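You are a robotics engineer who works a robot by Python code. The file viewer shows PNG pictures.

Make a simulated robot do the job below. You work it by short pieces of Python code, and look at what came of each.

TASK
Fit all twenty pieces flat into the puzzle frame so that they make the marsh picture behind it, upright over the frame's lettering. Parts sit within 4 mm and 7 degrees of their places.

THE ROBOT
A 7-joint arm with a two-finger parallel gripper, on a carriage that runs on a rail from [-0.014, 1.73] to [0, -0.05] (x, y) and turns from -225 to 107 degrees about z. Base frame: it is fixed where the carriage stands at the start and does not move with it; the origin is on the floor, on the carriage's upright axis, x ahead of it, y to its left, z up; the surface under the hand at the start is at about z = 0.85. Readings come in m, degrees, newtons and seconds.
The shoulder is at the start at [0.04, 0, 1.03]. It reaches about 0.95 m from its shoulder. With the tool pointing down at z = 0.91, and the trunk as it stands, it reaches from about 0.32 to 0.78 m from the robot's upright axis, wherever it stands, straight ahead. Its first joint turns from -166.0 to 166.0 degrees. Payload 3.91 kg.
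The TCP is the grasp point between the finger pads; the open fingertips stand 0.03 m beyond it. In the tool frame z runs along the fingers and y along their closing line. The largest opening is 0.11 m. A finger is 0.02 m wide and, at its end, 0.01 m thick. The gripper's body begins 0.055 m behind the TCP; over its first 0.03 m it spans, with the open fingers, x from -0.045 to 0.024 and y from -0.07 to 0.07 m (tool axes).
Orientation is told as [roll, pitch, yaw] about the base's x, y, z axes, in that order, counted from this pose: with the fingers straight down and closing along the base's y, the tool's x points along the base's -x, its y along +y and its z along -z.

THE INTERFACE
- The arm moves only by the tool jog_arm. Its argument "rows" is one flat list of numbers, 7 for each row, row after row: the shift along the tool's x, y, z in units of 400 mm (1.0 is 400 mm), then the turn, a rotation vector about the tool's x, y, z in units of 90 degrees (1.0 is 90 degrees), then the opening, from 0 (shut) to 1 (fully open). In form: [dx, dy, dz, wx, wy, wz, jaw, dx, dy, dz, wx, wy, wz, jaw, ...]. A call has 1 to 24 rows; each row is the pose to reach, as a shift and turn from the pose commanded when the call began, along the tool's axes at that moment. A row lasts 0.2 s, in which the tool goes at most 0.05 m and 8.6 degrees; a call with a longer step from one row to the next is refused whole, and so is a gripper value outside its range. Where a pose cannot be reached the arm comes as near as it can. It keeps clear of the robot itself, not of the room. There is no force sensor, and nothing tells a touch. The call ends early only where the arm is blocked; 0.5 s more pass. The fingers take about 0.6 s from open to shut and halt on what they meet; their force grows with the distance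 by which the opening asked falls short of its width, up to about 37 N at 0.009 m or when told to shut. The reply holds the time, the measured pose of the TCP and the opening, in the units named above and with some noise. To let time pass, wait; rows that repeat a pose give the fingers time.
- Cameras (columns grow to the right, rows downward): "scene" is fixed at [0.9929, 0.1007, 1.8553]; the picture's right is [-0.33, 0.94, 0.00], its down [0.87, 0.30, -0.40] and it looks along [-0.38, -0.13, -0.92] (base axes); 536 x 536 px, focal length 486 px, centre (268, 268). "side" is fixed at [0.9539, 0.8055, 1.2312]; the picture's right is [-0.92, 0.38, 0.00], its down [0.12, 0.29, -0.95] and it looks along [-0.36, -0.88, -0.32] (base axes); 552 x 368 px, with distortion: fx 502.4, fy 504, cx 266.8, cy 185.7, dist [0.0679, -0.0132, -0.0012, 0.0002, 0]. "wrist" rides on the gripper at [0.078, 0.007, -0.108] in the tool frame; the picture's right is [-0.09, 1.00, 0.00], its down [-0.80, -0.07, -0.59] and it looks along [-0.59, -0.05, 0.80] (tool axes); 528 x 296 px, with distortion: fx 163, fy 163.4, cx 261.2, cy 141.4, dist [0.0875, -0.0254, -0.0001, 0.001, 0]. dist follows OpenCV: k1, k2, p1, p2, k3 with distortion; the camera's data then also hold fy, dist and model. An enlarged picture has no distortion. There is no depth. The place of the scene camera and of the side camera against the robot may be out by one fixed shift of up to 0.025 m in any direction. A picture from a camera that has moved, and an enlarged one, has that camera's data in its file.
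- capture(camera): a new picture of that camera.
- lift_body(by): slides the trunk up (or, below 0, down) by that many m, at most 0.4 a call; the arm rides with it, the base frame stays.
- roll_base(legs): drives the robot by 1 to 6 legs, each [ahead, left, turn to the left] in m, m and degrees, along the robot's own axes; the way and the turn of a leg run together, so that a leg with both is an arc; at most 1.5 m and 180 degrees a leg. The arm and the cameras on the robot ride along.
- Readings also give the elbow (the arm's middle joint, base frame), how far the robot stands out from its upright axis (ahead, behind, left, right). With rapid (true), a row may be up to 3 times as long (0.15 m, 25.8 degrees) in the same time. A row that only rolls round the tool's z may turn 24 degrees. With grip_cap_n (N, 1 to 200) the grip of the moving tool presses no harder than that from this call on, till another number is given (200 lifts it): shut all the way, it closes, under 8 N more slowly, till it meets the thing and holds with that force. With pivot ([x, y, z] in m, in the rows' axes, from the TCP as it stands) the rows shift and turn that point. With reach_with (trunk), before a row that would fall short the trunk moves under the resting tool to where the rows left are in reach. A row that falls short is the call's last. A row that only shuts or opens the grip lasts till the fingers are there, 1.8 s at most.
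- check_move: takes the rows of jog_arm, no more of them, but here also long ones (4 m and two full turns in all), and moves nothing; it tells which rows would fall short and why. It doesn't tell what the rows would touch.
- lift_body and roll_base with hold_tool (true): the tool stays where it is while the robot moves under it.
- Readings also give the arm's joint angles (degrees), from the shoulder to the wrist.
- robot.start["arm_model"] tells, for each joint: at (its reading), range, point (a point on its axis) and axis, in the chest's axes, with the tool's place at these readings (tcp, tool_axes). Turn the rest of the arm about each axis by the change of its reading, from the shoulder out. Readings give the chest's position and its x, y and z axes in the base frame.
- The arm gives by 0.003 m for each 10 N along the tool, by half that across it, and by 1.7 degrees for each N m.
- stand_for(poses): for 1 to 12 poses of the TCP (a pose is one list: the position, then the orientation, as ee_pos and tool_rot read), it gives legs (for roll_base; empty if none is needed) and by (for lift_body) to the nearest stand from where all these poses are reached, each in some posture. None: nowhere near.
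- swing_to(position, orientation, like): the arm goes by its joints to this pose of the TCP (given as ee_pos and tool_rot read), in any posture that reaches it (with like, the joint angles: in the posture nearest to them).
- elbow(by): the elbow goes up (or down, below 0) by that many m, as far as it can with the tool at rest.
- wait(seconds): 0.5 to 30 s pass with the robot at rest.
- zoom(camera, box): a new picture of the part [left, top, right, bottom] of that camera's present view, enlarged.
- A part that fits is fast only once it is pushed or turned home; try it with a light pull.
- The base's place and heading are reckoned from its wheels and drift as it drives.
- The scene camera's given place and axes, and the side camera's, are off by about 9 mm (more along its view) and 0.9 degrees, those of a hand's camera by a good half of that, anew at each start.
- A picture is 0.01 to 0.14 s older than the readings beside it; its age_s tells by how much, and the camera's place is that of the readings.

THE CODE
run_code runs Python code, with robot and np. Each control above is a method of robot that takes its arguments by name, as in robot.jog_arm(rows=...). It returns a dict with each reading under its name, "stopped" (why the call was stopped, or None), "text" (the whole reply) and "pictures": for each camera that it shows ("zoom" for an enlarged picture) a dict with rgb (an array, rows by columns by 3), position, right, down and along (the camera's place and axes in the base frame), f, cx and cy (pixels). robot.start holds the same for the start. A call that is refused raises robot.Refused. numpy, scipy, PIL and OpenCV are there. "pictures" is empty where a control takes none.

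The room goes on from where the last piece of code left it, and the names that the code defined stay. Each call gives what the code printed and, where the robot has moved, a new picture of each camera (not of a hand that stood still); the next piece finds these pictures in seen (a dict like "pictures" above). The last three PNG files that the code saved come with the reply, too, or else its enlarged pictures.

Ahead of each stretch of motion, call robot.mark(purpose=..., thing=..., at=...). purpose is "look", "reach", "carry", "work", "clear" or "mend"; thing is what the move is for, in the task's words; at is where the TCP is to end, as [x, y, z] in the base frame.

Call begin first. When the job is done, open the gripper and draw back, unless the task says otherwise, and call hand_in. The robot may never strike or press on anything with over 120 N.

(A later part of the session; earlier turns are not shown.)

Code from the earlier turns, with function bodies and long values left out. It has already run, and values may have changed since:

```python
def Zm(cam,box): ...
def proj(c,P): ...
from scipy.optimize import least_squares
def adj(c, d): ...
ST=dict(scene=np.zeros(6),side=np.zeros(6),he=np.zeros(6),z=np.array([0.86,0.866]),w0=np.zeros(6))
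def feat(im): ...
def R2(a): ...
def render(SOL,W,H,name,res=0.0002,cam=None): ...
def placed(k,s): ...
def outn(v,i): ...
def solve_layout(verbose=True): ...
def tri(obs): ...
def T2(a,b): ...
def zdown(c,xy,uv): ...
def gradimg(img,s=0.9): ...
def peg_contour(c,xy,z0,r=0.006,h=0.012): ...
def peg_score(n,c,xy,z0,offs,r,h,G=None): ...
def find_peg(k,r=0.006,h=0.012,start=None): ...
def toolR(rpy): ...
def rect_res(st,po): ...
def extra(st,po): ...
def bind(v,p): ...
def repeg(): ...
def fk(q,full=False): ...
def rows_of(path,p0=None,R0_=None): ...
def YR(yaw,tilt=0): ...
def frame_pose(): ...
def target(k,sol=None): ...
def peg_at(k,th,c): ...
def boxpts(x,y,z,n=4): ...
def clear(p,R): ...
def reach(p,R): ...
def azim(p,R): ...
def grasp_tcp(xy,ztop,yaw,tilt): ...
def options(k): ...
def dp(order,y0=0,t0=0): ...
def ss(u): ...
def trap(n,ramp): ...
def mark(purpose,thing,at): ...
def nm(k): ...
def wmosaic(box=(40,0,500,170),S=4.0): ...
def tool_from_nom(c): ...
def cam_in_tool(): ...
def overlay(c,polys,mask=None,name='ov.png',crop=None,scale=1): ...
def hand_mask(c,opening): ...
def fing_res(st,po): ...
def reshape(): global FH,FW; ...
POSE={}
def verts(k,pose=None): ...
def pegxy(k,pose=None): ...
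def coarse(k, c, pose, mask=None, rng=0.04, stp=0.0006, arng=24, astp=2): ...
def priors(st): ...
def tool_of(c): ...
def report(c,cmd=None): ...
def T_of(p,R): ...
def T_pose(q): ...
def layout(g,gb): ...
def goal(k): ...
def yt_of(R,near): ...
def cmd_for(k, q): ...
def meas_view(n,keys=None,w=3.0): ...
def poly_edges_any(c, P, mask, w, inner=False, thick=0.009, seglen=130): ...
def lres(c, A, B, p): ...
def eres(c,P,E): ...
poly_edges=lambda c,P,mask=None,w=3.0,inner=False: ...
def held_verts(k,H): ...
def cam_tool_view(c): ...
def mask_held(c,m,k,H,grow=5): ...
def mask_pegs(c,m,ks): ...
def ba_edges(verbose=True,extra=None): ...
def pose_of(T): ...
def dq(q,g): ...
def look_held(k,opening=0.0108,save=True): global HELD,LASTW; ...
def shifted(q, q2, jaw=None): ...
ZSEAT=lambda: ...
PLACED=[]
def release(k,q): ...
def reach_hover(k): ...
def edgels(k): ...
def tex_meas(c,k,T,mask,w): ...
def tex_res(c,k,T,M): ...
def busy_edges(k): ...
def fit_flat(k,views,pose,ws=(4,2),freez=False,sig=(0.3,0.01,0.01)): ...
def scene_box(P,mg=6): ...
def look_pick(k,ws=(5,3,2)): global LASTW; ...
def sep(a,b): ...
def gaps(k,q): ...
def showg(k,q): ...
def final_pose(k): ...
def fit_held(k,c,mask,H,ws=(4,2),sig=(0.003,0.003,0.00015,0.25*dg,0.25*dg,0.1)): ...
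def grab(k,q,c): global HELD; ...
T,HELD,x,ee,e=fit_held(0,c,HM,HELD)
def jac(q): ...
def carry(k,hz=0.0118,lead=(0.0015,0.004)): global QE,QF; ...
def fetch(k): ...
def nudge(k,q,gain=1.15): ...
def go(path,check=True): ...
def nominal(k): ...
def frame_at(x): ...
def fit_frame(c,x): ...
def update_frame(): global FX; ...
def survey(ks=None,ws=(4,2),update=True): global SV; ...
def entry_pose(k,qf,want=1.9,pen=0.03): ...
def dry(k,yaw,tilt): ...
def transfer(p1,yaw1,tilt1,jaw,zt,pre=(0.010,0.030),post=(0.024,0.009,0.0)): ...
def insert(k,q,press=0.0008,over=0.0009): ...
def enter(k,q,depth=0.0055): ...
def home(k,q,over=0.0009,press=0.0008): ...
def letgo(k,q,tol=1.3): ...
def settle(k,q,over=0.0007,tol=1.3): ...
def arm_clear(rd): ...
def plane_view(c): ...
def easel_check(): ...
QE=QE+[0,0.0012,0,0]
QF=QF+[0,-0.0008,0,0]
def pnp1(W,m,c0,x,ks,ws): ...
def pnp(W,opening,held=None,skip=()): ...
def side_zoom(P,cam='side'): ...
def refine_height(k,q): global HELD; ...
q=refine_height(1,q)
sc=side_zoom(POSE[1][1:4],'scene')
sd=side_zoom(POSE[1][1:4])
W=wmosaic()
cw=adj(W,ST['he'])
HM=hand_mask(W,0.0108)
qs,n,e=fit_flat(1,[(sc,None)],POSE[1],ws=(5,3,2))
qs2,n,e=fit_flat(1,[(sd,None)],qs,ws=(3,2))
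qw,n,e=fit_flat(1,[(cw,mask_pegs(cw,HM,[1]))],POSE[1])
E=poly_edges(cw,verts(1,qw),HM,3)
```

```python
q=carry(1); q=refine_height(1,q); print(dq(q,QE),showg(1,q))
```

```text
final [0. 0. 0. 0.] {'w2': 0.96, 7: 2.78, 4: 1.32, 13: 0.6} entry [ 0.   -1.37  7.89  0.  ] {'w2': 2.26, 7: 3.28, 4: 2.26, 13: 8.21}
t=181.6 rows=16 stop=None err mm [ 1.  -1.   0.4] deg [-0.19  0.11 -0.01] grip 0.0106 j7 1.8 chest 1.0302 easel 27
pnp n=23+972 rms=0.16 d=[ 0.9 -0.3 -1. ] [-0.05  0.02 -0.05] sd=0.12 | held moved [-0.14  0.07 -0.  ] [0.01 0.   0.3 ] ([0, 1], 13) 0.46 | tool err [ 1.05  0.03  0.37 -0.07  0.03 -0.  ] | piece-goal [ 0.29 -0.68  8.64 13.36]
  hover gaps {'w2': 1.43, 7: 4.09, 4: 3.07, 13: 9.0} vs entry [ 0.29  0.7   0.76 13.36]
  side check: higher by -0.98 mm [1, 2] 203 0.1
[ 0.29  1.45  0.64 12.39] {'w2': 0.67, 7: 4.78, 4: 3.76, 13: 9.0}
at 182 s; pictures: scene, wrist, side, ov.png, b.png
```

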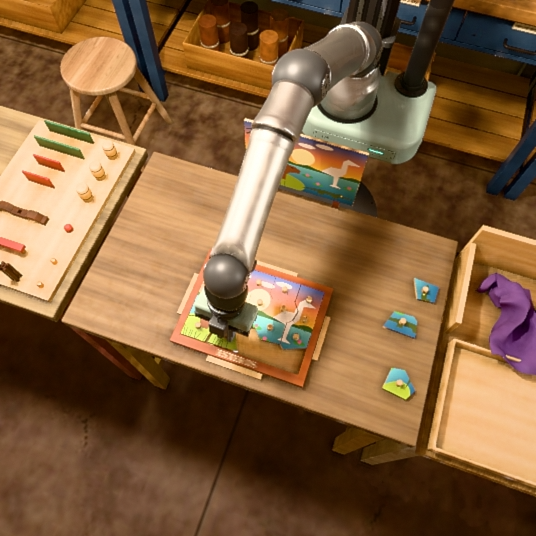

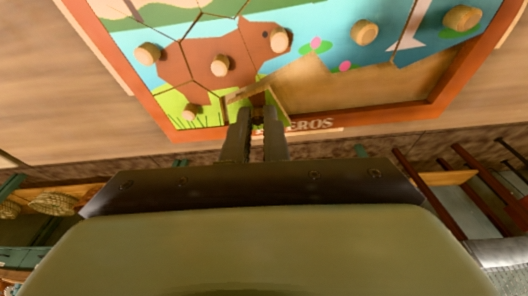

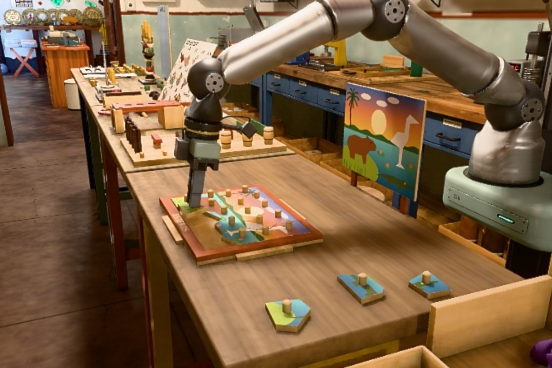

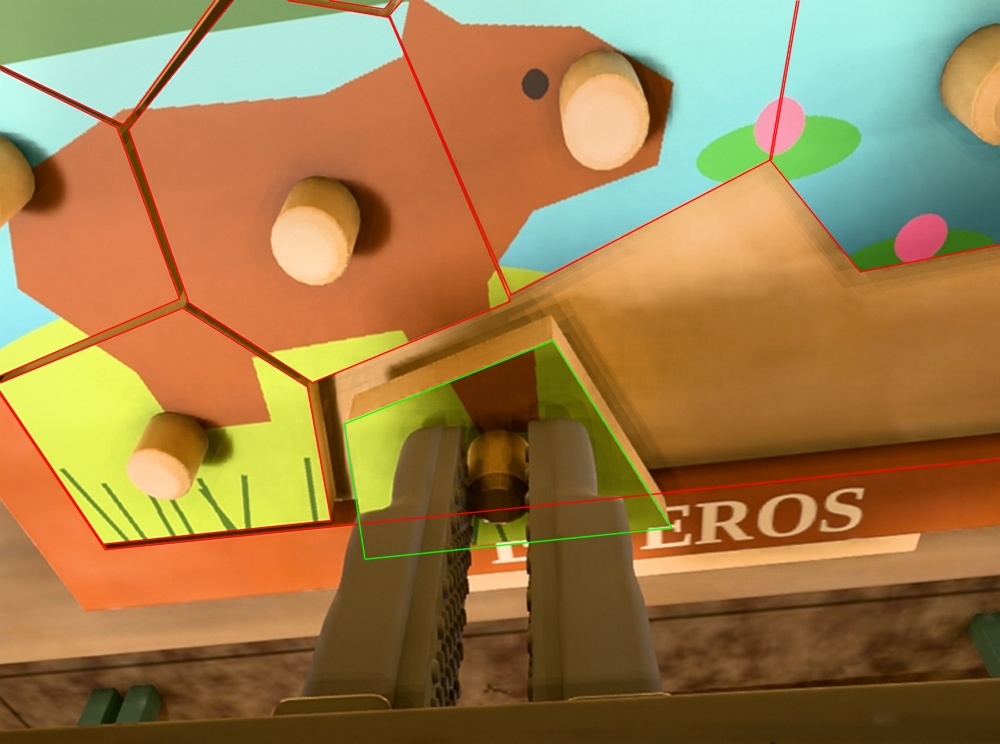

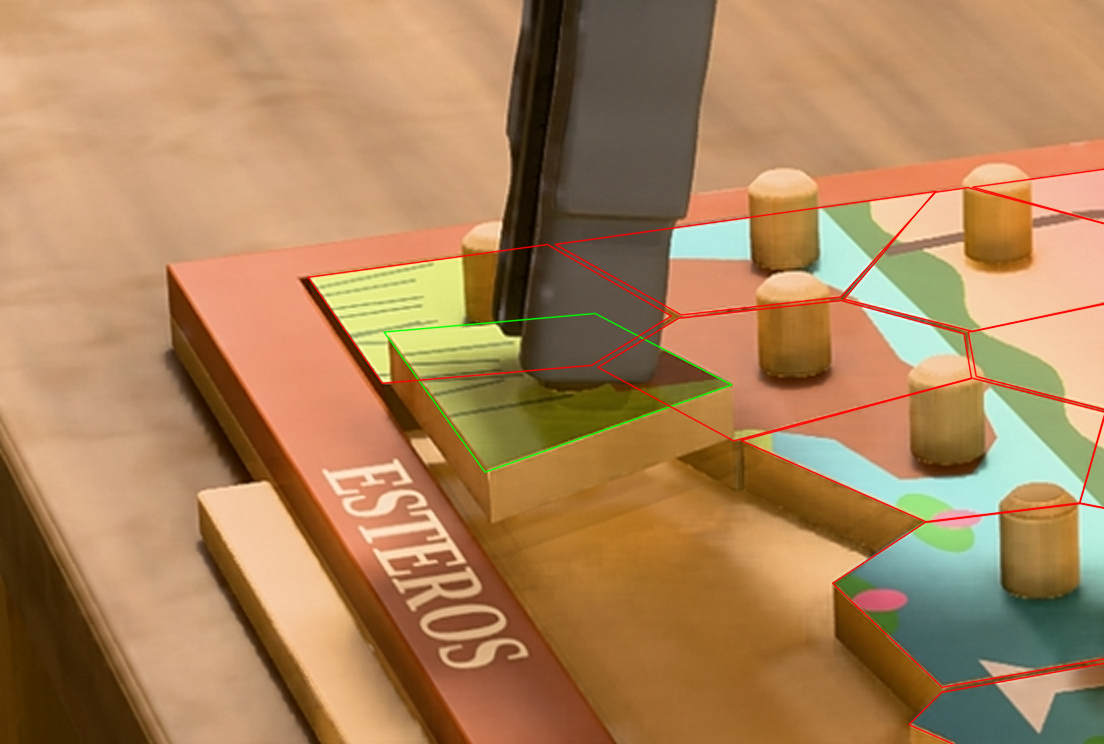

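```python
settle(1,q,over=0.0008); q=fetch(19); q=refine_height(19,q); print(dq(q,QE),showg(19,q))
```

```text
t=183.6 rows=8 stop=None err mm [-1.3  0.7  0.6] deg [-0.19  0.11  0.28] grip 0.0106 j7 1.1 chest 1.0303 easel 247
pnp n=20+908 rms=0.16 d=[ 0.9  0.4 -1.3] [-0.    0.1   0.09] sd=0.11 | held moved [ 0.21  0.08 -0.  ] [0.   0.   0.03] ([1], 15) 0.24 | tool err [-0.34  0.54  1.12 -0.1  -0.04  0.34] | piece-goal [ 0.37 -0.78 -0.05  0.07]
  seated gaps {'w2': 1.56, 7: 2.62, 4: 0.43, 13: 0.37} vs final [ 0.37 -0.78 -0.05  0.07]
  vs true place [ 0.37 -1.57 -0.6   0.07]
t=184.9 rows=3 stop=None err mm [-0.8  0.2 -0. ] deg [-0.2   0.01 -0.22] grip 0.0268 j7 1.4 chest 1.0302 easel 248
t=187.7 rows=12 stop=None err mm [-0.7  0.   0. ] deg [ 0.22 -0.01 -0.27] grip 0.0268 j7 5.1 chest 1.0302 easel 233
pnp n=1+0 rms=0.11 d=[ 0.1 -0.1  0.1] [0.01 0.04 0.01] sd=0.59 | tool err [-0.66 -0.2   0.06  0.28  0.06 -0.24] | piece 19 [(4, 85)] 130 0.12 moved [-0.02  1.33 -0.37 -0.  ]
 survey 1 [(0, 214)] 215 0.02 moved [-0.13 -0.53 -0.21] vs true place [ 0.24 -2.1  -0.82] 
t=189.5 rows=5 stop=None err mm [ 1.5 -0.2 -1.3] deg [0.18 0.08 0.23] grip 0.0106 j7 4.4 chest 1.0302 easel 274
pnp none | tool err [ 1.34 -0.06 -0.14  0.29 -0.02  0.33] | gripped [(3, 42)] 0.16 moved [ 0.64  0.82 -0.21 -0.  ] peg in tool [ 1.2  0.1 25.2]
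final [ 0.02 -0.12  0.24  0.  ] {'w2': 1.03, 7: 1.61, 14: 1.45, 4: 0.63, 1: 0.25} entry [0.   0.09 0.82 0.  ] {'w2': 0.93, 7: 2.0, 14: 0.89, 4: 1.02, 1: 0.96}
t=192.8 rows=14 stop=None err mm [ 0.7  0.9 -1.1] deg [-0.06 -0.08  0.06] grip 0.0106 j7 37.5 chest 1.0301 easel 239
pnp n=14+1150 rms=0.12 d=[ 0.3 -0.1 -1. ] [0.15 0.03 0.03] sd=0.07 | held moved [-0.   -0.15 -0.  ] [-0.    0.   -0.15] ([0, 4], 43) 0.16 | tool err [ 0.99  1.01 -0.36 -0.15 -0.22 -0.01] | piece-goal [-0.14  0.89  2.53 12.65]
  hover gaps {'w2': 0.03, 7: 3.32, 14: 0.33, 4: 2.33, 1: 1.86} vs entry [-0.16  0.91  1.47 12.65]
  side check: higher by 0.28 mm [0, 1, 2, 3, 4] 99 0.04
[-0.16  0.75  1.6  12.93] {'w2': 0.2, 7: 3.21, 14: 0.12, 4: 2.23, 1: 2.05}
at 193 s; pictures: scene, wrist, side, sv.png, ov.png, b.png
```

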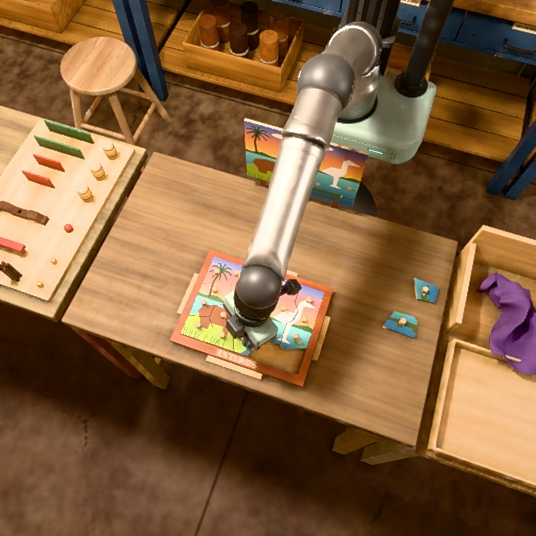

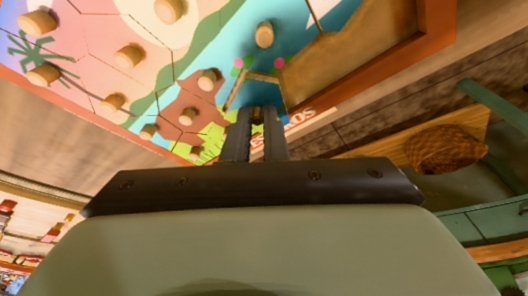

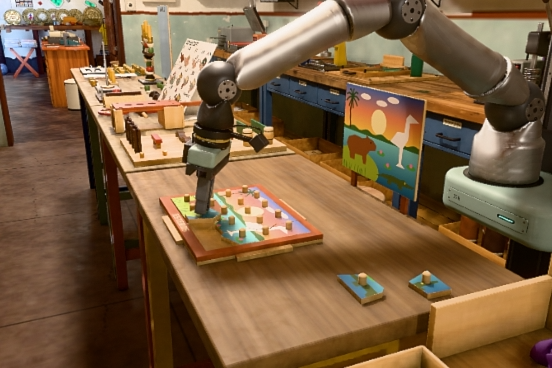

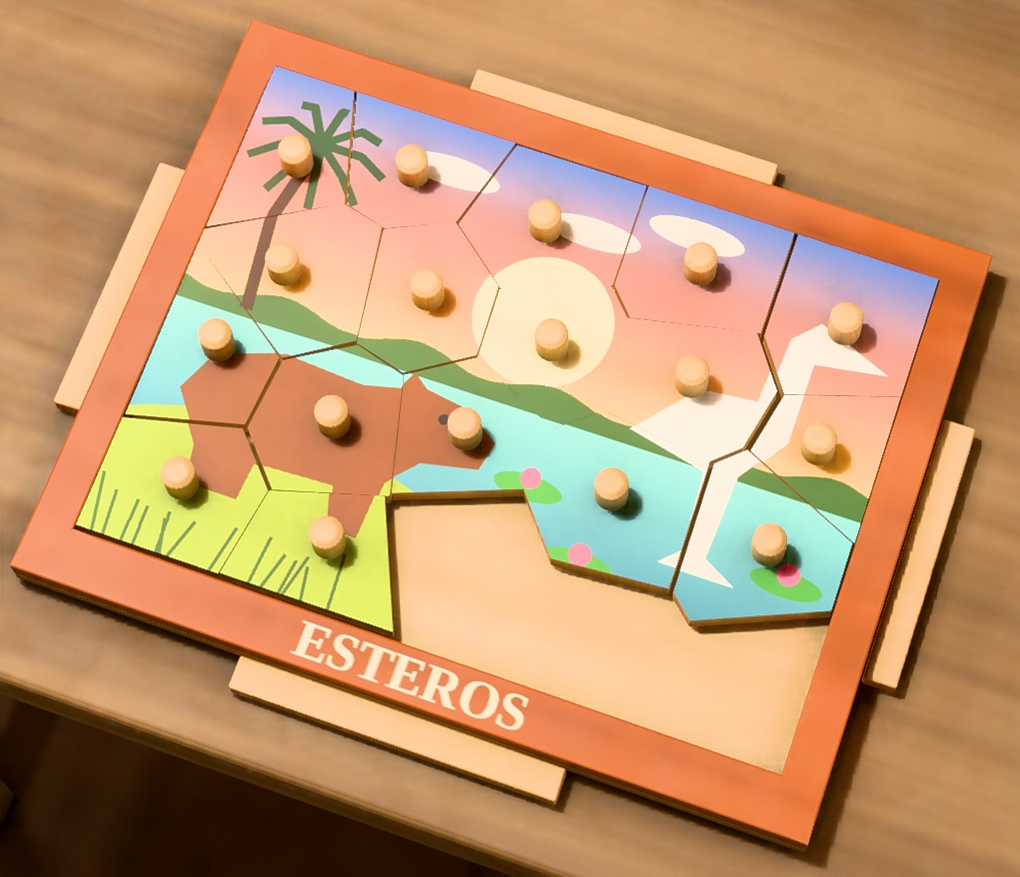

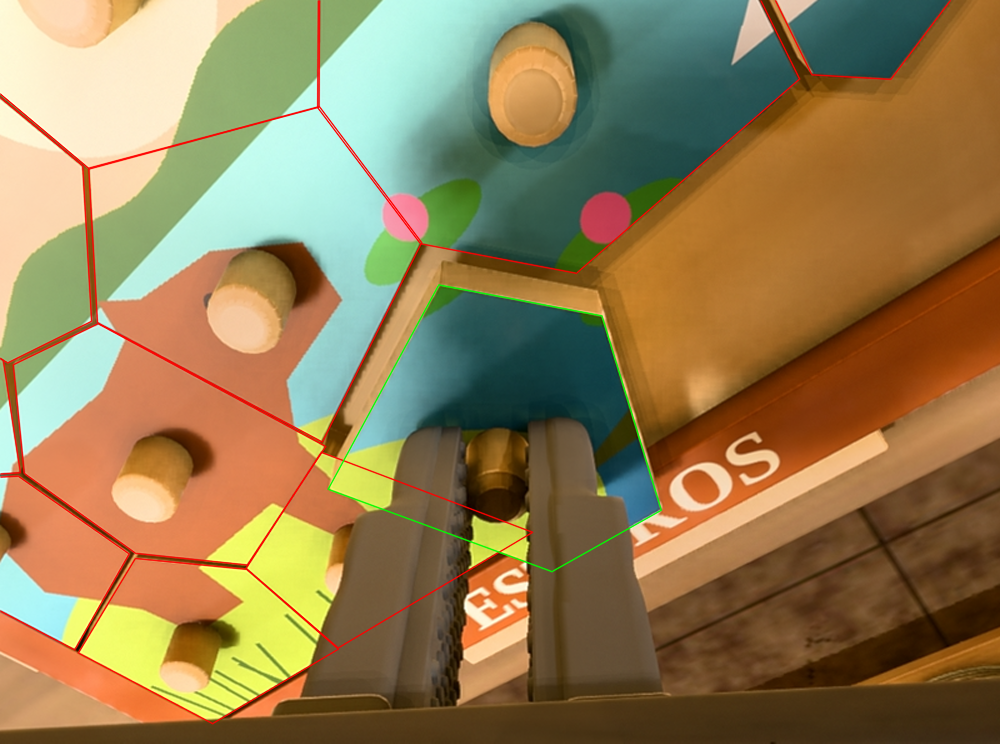

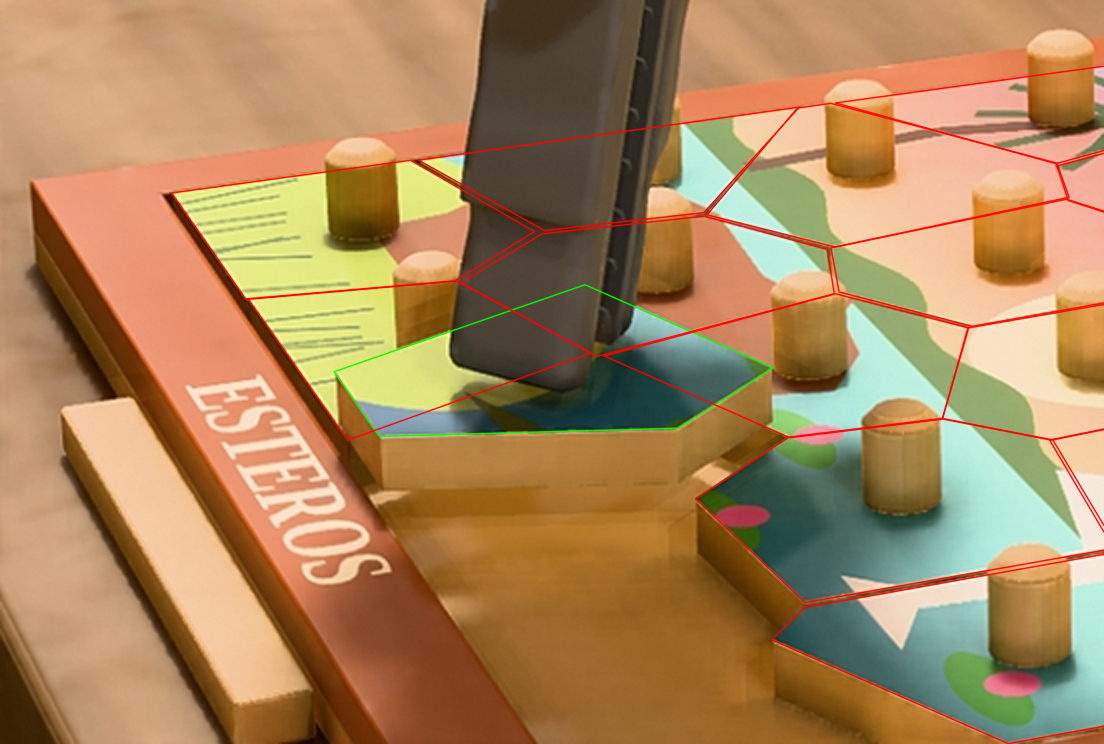

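```python
q=enter(19,q,depth=0.006)
```

```text
t=193.8 rows=3 stop=None err mm [ 1.1  0.3 -0.5] deg [-0.14 -0.03 -0.12] grip 0.0106 j7 37.4 chest 1.0301 easel 262
pnp n=13+1075 rms=0.13 d=[ 0.8 -0.6 -0.2] [ 0.05 -0.01 -0.02] sd=0.06 | held moved [ 0.02 -0.07 -0.01] [-0.    0.01  0.  ] ([0, 4], 43) 0.18 | tool err [ 0.88  0.97  0.31 -0.14 -0.2  -0.13] | piece-goal [-0.1   0.02  1.23  6.6 ]
  entry gaps {'w2': 0.91, 7: 2.05, 14: 0.75, 4: 1.07, 1: 1.05} vs entry [-0.12  0.04  0.17  6.6 ]
at 194 s; pictures: scene, wrist, side, ov.png
```

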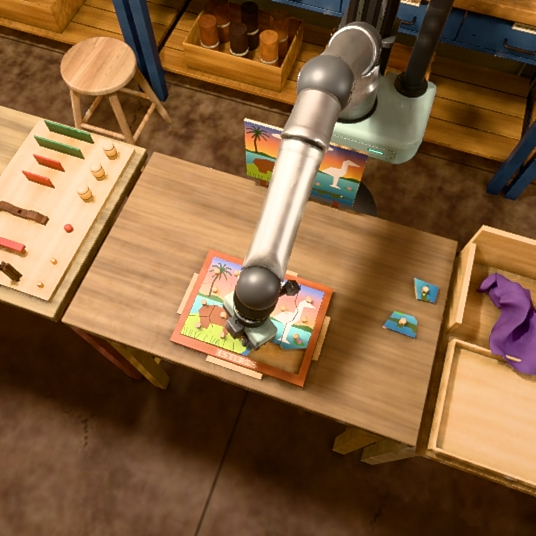

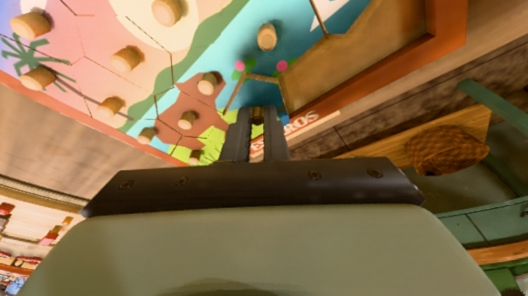

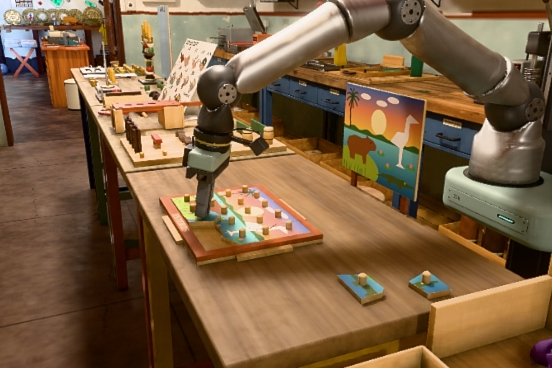

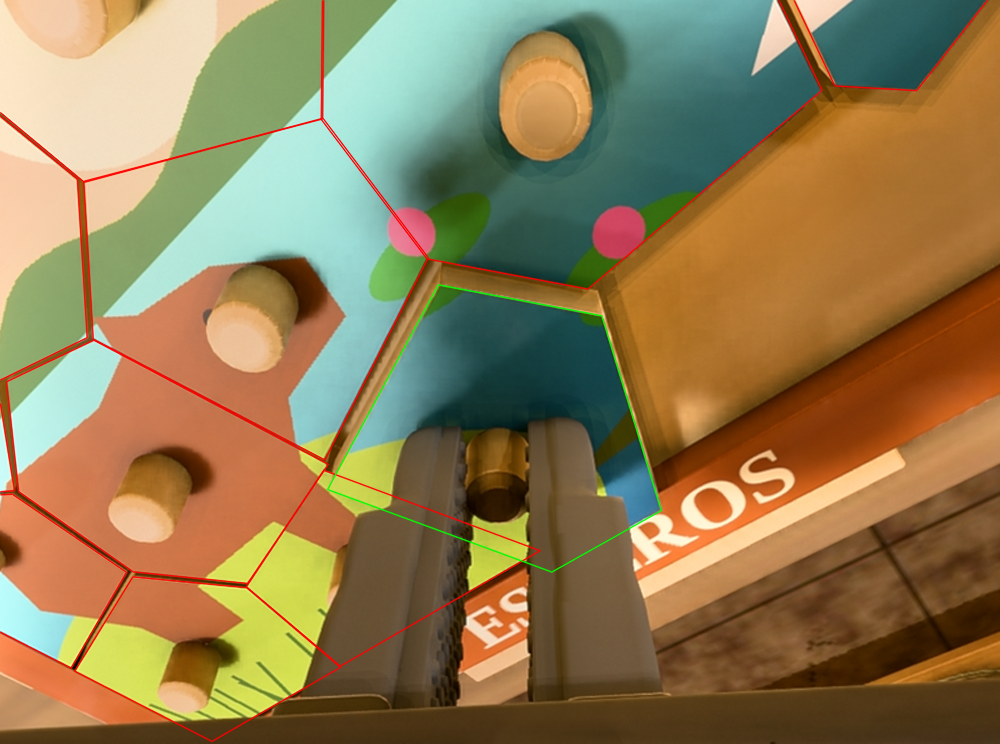

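```python
QF=QF+[0,-0.0005,-0.0003,0]; print(showg(19,QF),dq(QF,nominal(19)))
q=home(19,q,over=0.0004); letgo(19,q); q=fetch(16); q=refine_height(16,q); print(dq(q,QE),showg(16,q))
```

```text
{'w2': 1.53, 7: 1.03, 14: 1.35, 4: 0.06, 1: 0.18} [ 0.02 -1.41 -1.3   0.  ]
t=195.1 rows=4 stop=None err mm [ 0.1 -0.7  1.2] deg [-0.06 -0.08 -0.23] grip 0.0106 j7 37.2 chest 1.0302 easel 261
pnp n=12+953 rms=0.20 d=[-0.1  0.  -2. ] [ 0.14 -0.04 -0.07] sd=0.06 | held moved [-0.    0.03  0.  ] [-0.   -0.   -0.04] ([], 43) 0.07 | tool err [ 0.22 -0.3   1.22 -0.06 -0.23 -0.21] | piece-goal [-0.1  -1.23 -1.11  0.21]
  seated gaps {'w2': 2.18, 7: 0.04, 14: 1.7, 4: -0.94, 1: -0.56} vs final [-0.12 -0.61 -1.04  0.21]
  vs true place [-0.1  -2.02 -2.34  0.21]
t=196.3 rows=3 stop=None err mm [ 0.7 -0.5  0.3] deg [-0.06 -0.08 -0.23] grip 0.0264 j7 36.9 chest 1.0301 easel 261
t=198.9 rows=11 stop=None err mm [1.4 0.  0.9] deg [-0.11 -0.09 -0.32] grip 0.0264 j7 43.6 chest 1.0301 easel 177
pnp n=5+201 rms=0.06 d=[-0.3 -0.6  0.1] [0.04 0.01 0.01] sd=0.29 | tool err [-0.04 -0.57  0.37 -0.16 -0.15 -0.35] | piece 16 [(8, 106)] 173 0.12 moved [0.01 0.05 0.08 0.  ]
 survey 4 [(0, 103)] 103 0.02 moved [ 0.84 -0.5  -0.23] vs true place [ 0.59 -2.04  0.44] 
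 survey 1 [(0, 215)] 215 0.02 moved [-0.26  0.14 -0.5 ] vs true place [-0.02 -1.96 -1.31] 
 survey 19 [(1, 111)] 130 0.03 moved [0.24 0.02 0.06] vs true place [ 0.14 -2.   -2.28] 
t=200.7 rows=5 stop=None err mm [0.6 1.4 0.4] deg [-0.3  -0.07  0.15] grip 0.0107 j7 44.7 chest 1.0301 easel 200
pnp n=6+76 rms=0.21 d=[ 0.6  0.1 -0.8] [-0.08 -0.1  -0.09] sd=0.34 | tool err [ 0.05 -0.12  0.32 -0.33 -0.2   0.16] | gripped [(6, 65)] 0.17 moved [-0.08  0.    0.41  0.  ] peg in tool [ 0.2  0.1 25.7]
final [0. 0. 0. 0.] {'w2': 0.99, 14: 2.42, 15: 2.92, 19: 1.84} entry [ 0.   -0.71  0.52  0.  ] {'w2': 1.7, 14: 1.76, 15: 2.04, 19: 2.12}
t=203.7 rows=13 stop=None err mm [ 0.1 -0.4 -0.1] deg [-0.2  -0.09  0.02] grip 0.0107 j7 10.4 chest 1.0301 easel 176
pnp n=17+1371 rms=0.11 d=[ 0.5 -0.4 -1.7] [ 0.03 -0.02  0.05] sd=0.10 | held moved [ 0.05 -0.05 -0.  ] [0.01 0.   0.09] ([0, 1, 2, 4], 63) 0.18 | tool err [-0.26  0.13  0.93 -0.25 -0.13  0.01] | piece-goal [ 0.1  -1.05  1.16 13.94]
  hover gaps {'w2': 1.97, 14: 1.51, 15: 1.36, 19: 2.68} vs entry [ 0.1  -0.34  0.64 13.94]
  side check: higher by -0.61 mm [0, 1, 2, 3, 4] 113 0.15
[ 0.1   0.13  0.58 13.33] {'w2': 1.5, 14: 1.97, 15: 1.75, 19: 2.77}
at 204 s; pictures: scene, wrist, side, sv.png, ov.png, b.png
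```

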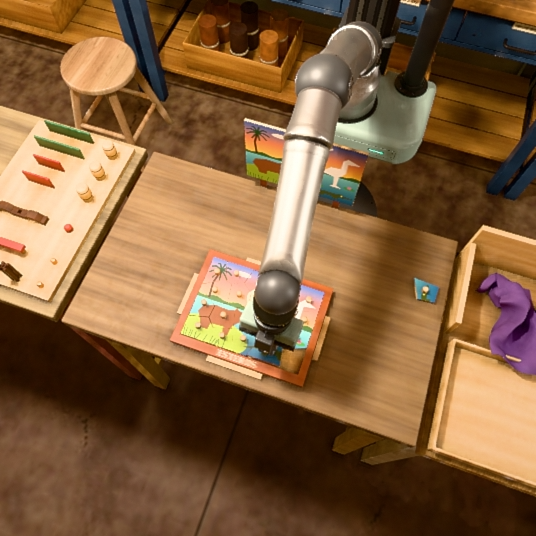

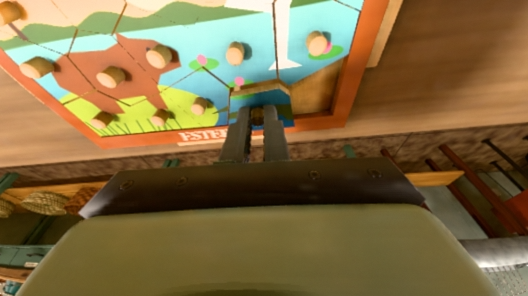

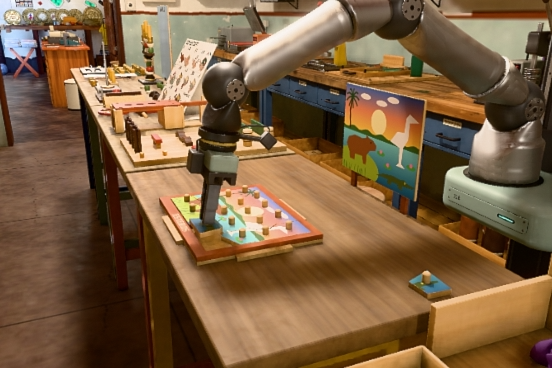

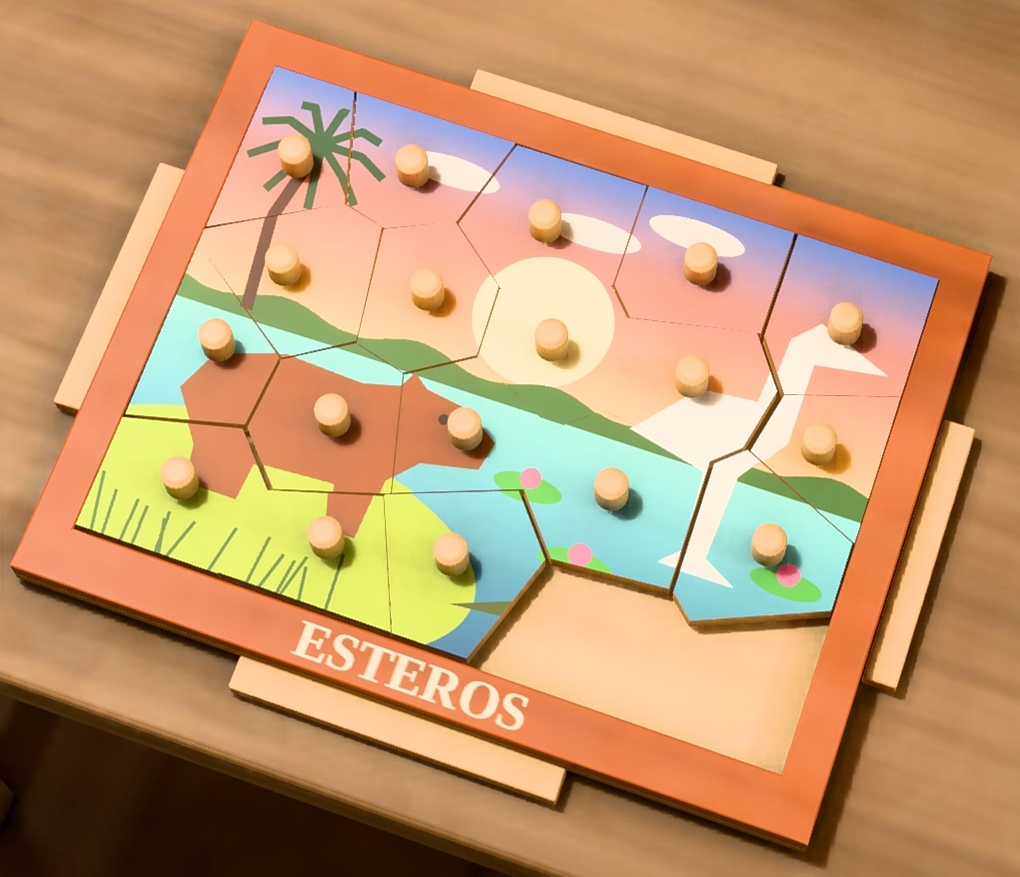

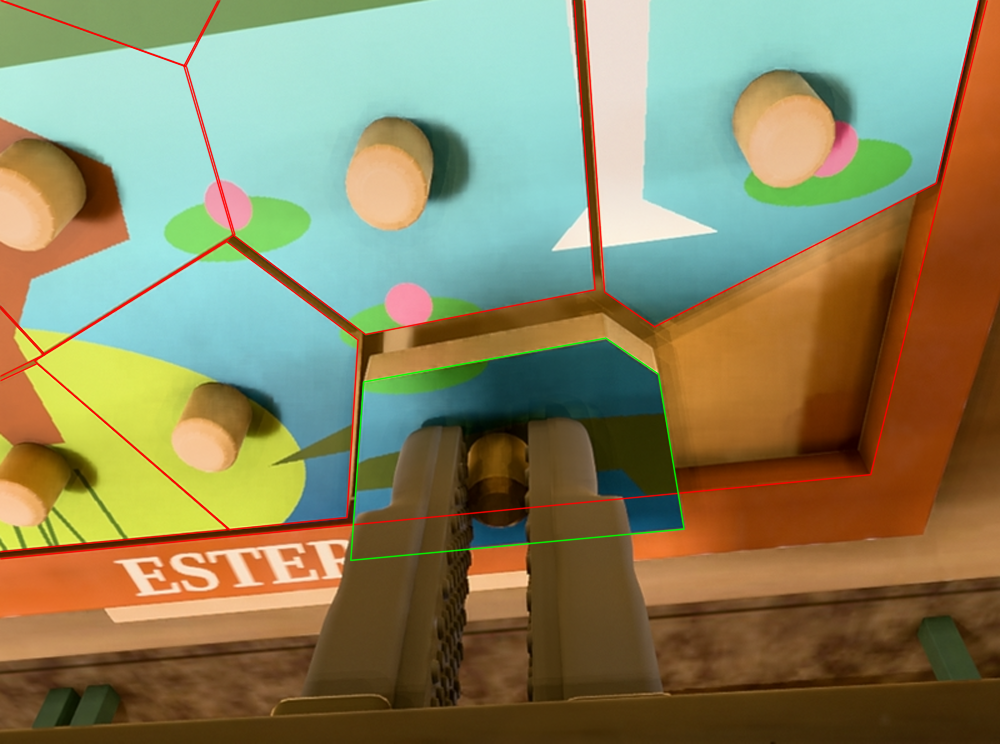

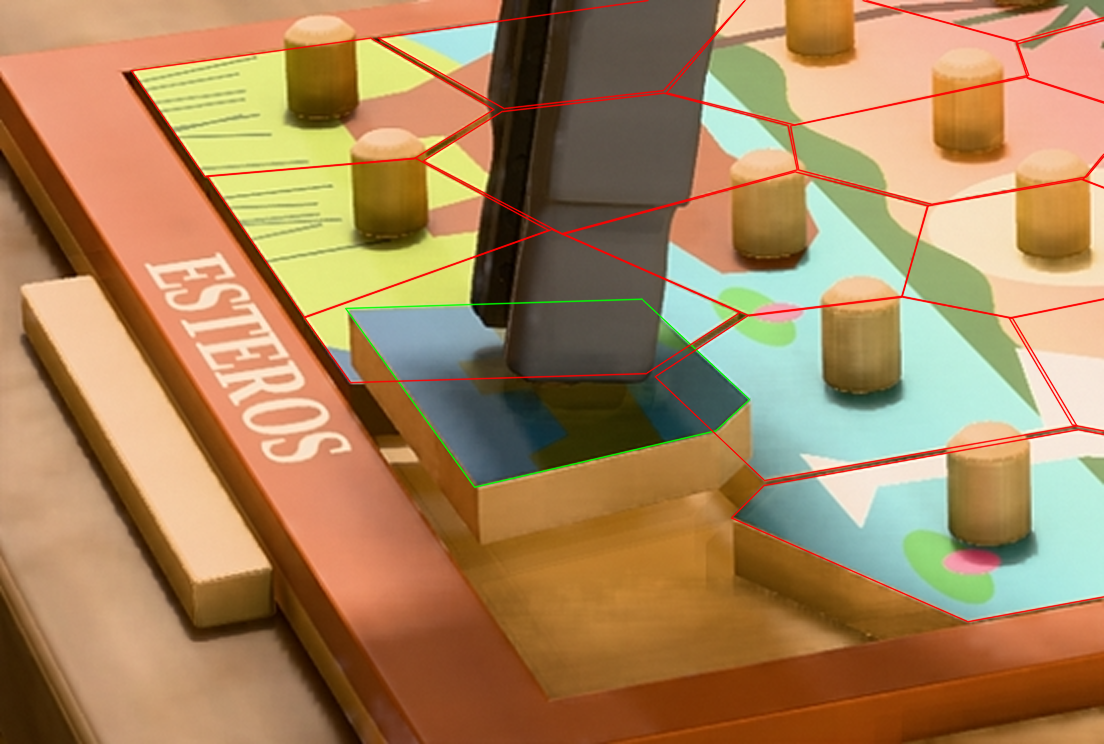

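```python
q=insert(16,q,over=0.0); letgo(16,q); q=fetch(12); q=refine_height(12,q); print(dq(q,QE),showg(12,q))
```

```text
t=205.1 rows=5 stop=None err mm [-0.   0.1  0.9] deg [0.   0.1  0.06] grip 0.0107 j7 10.3 chest 1.0302 easel 248
pnp n=13+1301 rms=0.12 d=[ 0.5  0.1 -0.5] [-0.12 -0.1  -0.1 ] sd=0.08 | held moved [-0.1   0.08  0.  ] [ 0.   -0.01  0.26] ([2], 64) 0.1 | tool err [-0.09  0.21  1.18 -0.11 -0.13  0.1 ] | piece-goal [ 0.35 -0.09  0.41 -0.27]
  seated gaps {'w2': 0.85, 14: 2.49, 15: 2.59, 19: 2.23} vs final [ 0.35 -0.09  0.41 -0.27]
  vs true place [ 0.36 -0.87 -1.44 -0.27]
t=206.4 rows=3 stop=None err mm [-0.7 -1.   0.6] deg [0.1  0.1  0.07] grip 0.0264 j7 10.0 chest 1.0301 easel 248
t=209.2 rows=12 stop=None err mm [ 2.5 -2.   0.3] deg [0.13 0.06 0.22] grip 0.0264 j7 -23.6 chest 1.0285 easel 108
pnp none | tool err [ 2.51 -1.1  -0.21  0.26  0.04  0.25] | piece 12 [(5, 60)] 75 0.11 moved [ 0.01  0.47 -0.06 -0.  ]
 survey 16 [(0, 157)] 173 0.03 moved [-0.09 -0.18 -0.07] vs true place [ 0.26 -1.05 -1.5 ] 
t=210.9 rows=5 stop=None err mm [ 1.8  0.4 -0.4] deg [0.13 0.06 0.22] grip 0.0105 j7 -22.4 chest 1.0285 easel 115
pnp none | tool err [-0.43 -0.28 -0.47  0.29  0.2   0.28] | gripped [(3, 0)] 0.02 moved [-0.83 -2.93  0.66 -0.  ] peg in tool [ 0.2 -0.2 25.2]
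final [0. 0. 0. 0.] {'w1': 1.47, 'w2': 1.02, 15: 2.21, 16: 1.24} entry [ 0.   -0.67  0.07  0.  ] {'w1': 1.39, 'w2': 1.68, 15: 1.62, 16: 1.42}
t=214.4 rows=15 stop=None err mm [ 0.5 -1.5  1.9] deg [-0.09  0.03 -0.18] grip 0.0105 j7 28.2 chest 1.0285 easel 110
pnp n=12+1630 rms=0.08 d=[-0.8  0.3 -1.7] [-0.02  0.02 -0.01] sd=0.07 | held moved [-0.1   0.16 -0.  ] [ 0.    0.   -0.11] ([1, 3], 0) 0.06 | tool err [ 0.18 -0.08  1.26 -0.11  0.   -0.18] | piece-goal [-0.29 -0.79  0.76 14.26]
  hover gaps {'w1': 0.54, 'w2': 1.7, 15: 1.7, 16: 2.02} vs entry [-0.29 -0.12  0.69 14.26]
  side check: higher by -0.43 mm [0, 1, 3] 39 0.17
[-0.29  0.19  0.59 13.83] {'w1': 0.65, 'w2': 1.39, 15: 1.94, 16: 1.86}
at 214 s; pictures: scene, wrist, side, sv.png, ov.png, b.png
```

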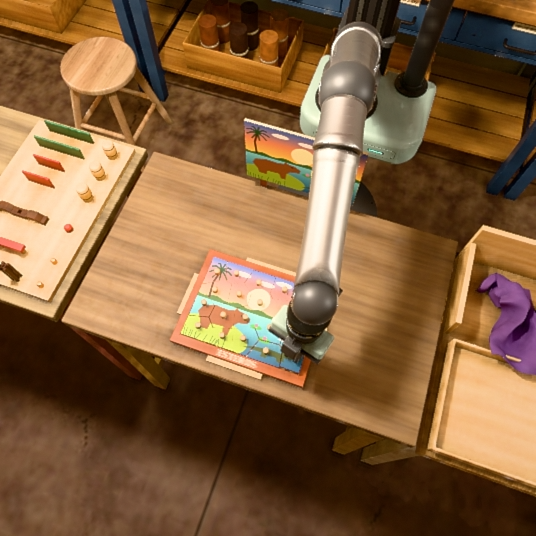

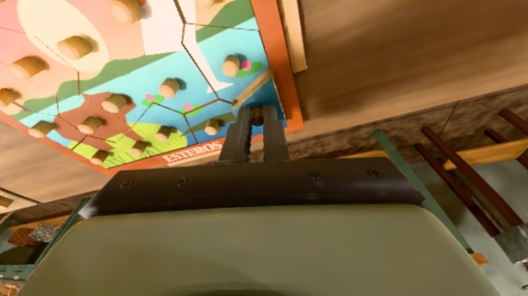

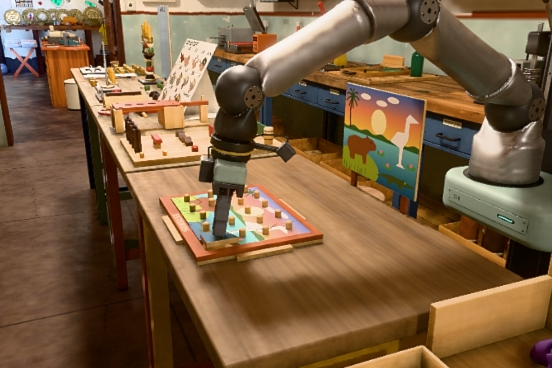

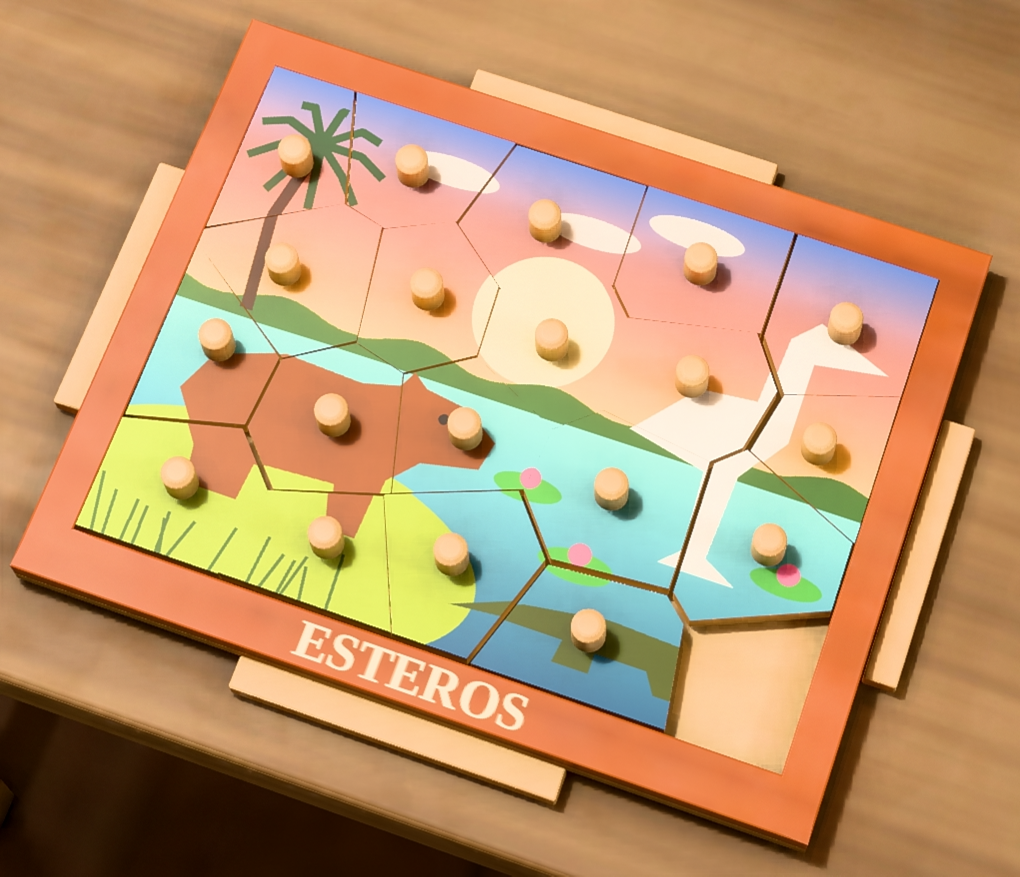

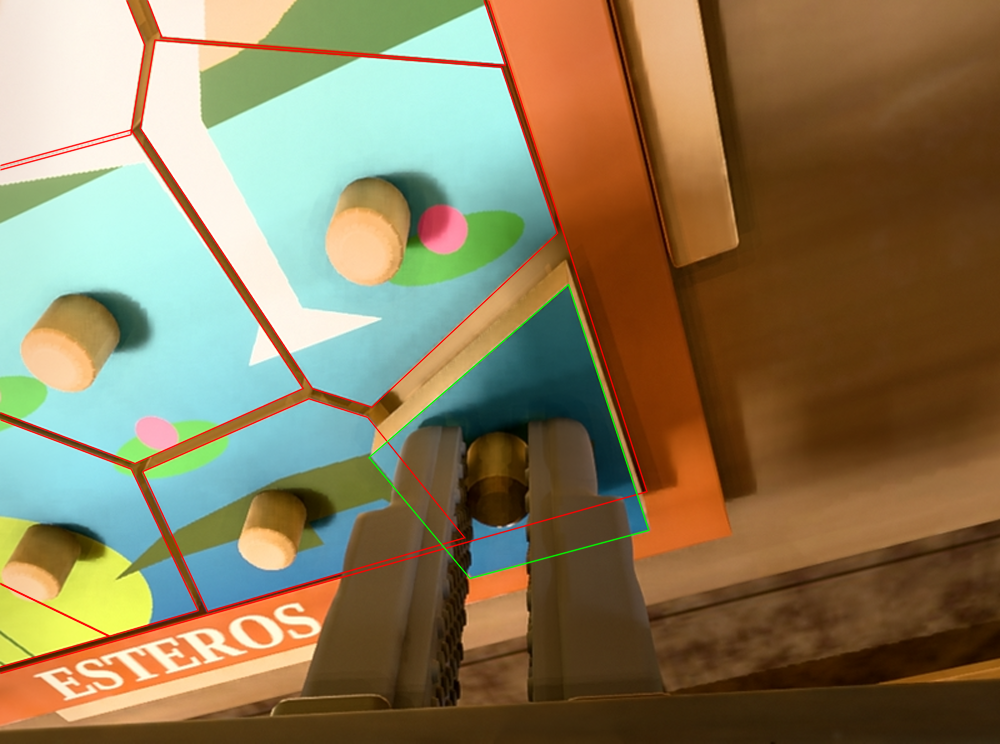

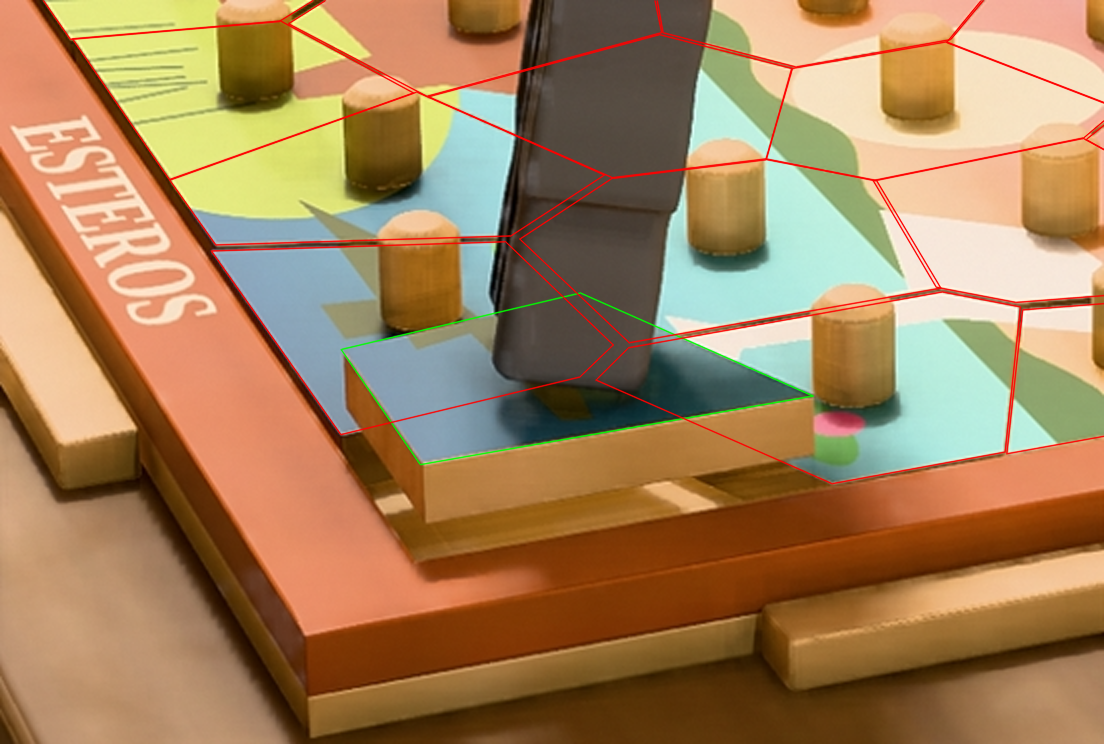

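```python
q=enter(12,q,depth=0.0055)
assert dq(q,QE)[3]<7.6 and min(gaps(12,q).values())>0.0001
q=home(12,q,over=0.0); print(dq(q,nominal(12)))
```

```text
t=215.3 rows=3 stop=None err mm [-0.1  0.8  0.4] deg [-0.26  0.17  0.  ] grip 0.0105 j7 27.9 chest 1.0285 easel 247
pnp n=9+1586 rms=0.06 d=[-0.3 -0.8 -1.1] [ 0.03 -0.08 -0.05] sd=0.06 | held moved [ 0.15 -0.41  0.  ] [-0.   -0.   -0.18] ([1, 3], 0) 0.12 | tool err [-0.05  0.88  1.32 -0.13  0.05  0.02] | piece-goal [ 0.02 -0.8   0.71  5.8 ]
  entry gaps {'w1': 0.77, 'w2': 1.82, 15: 1.76, 16: 2.07} vs entry [ 0.02 -0.13  0.64  5.8 ]
t=216.3 rows=4 stop=None err mm [-0.9 -0.6  1.5] deg [-0.16  0.15  0.04] grip 0.0105 j7 27.8 chest 1.0285 easel 247
code27:39: RuntimeWarning: Mean of empty slice.
  return TT(x),np.linalg.inv(Tt)@TT(x),x,(sorted(set(e[0] for e in E)),len(M[0])),round(float(np.sqrt((s.fun[:-8]**2).mean())*0.4),2)
numpy/_core/_methods.py:144: RuntimeWarning: invalid value encountered in scalar divide
  ret = ret.dtype.type(ret / rcount)
pnp n=5+1444 rms=0.08 d=[-0.8 -0.7 -0.8] [ 0.08 -0.03 -0.08] sd=0.06 | held moved [0. 0. 0.] [0. 0. 0.] ([], 0) nan | tool err [-0.88  0.15  1.25 -0.1   0.01  0.08] | piece-goal [ 0.06 -0.91 -0.32 -0.46]
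  seated gaps {'w1': 1.81, 'w2': 1.93, 15: 1.26, 16: 1.09} vs final [ 0.06 -0.91 -0.32 -0.46]
[ 0.05 -1.7  -1.57 -0.46]
at 216 s; pictures: scene, wrist, side, ov.png
```

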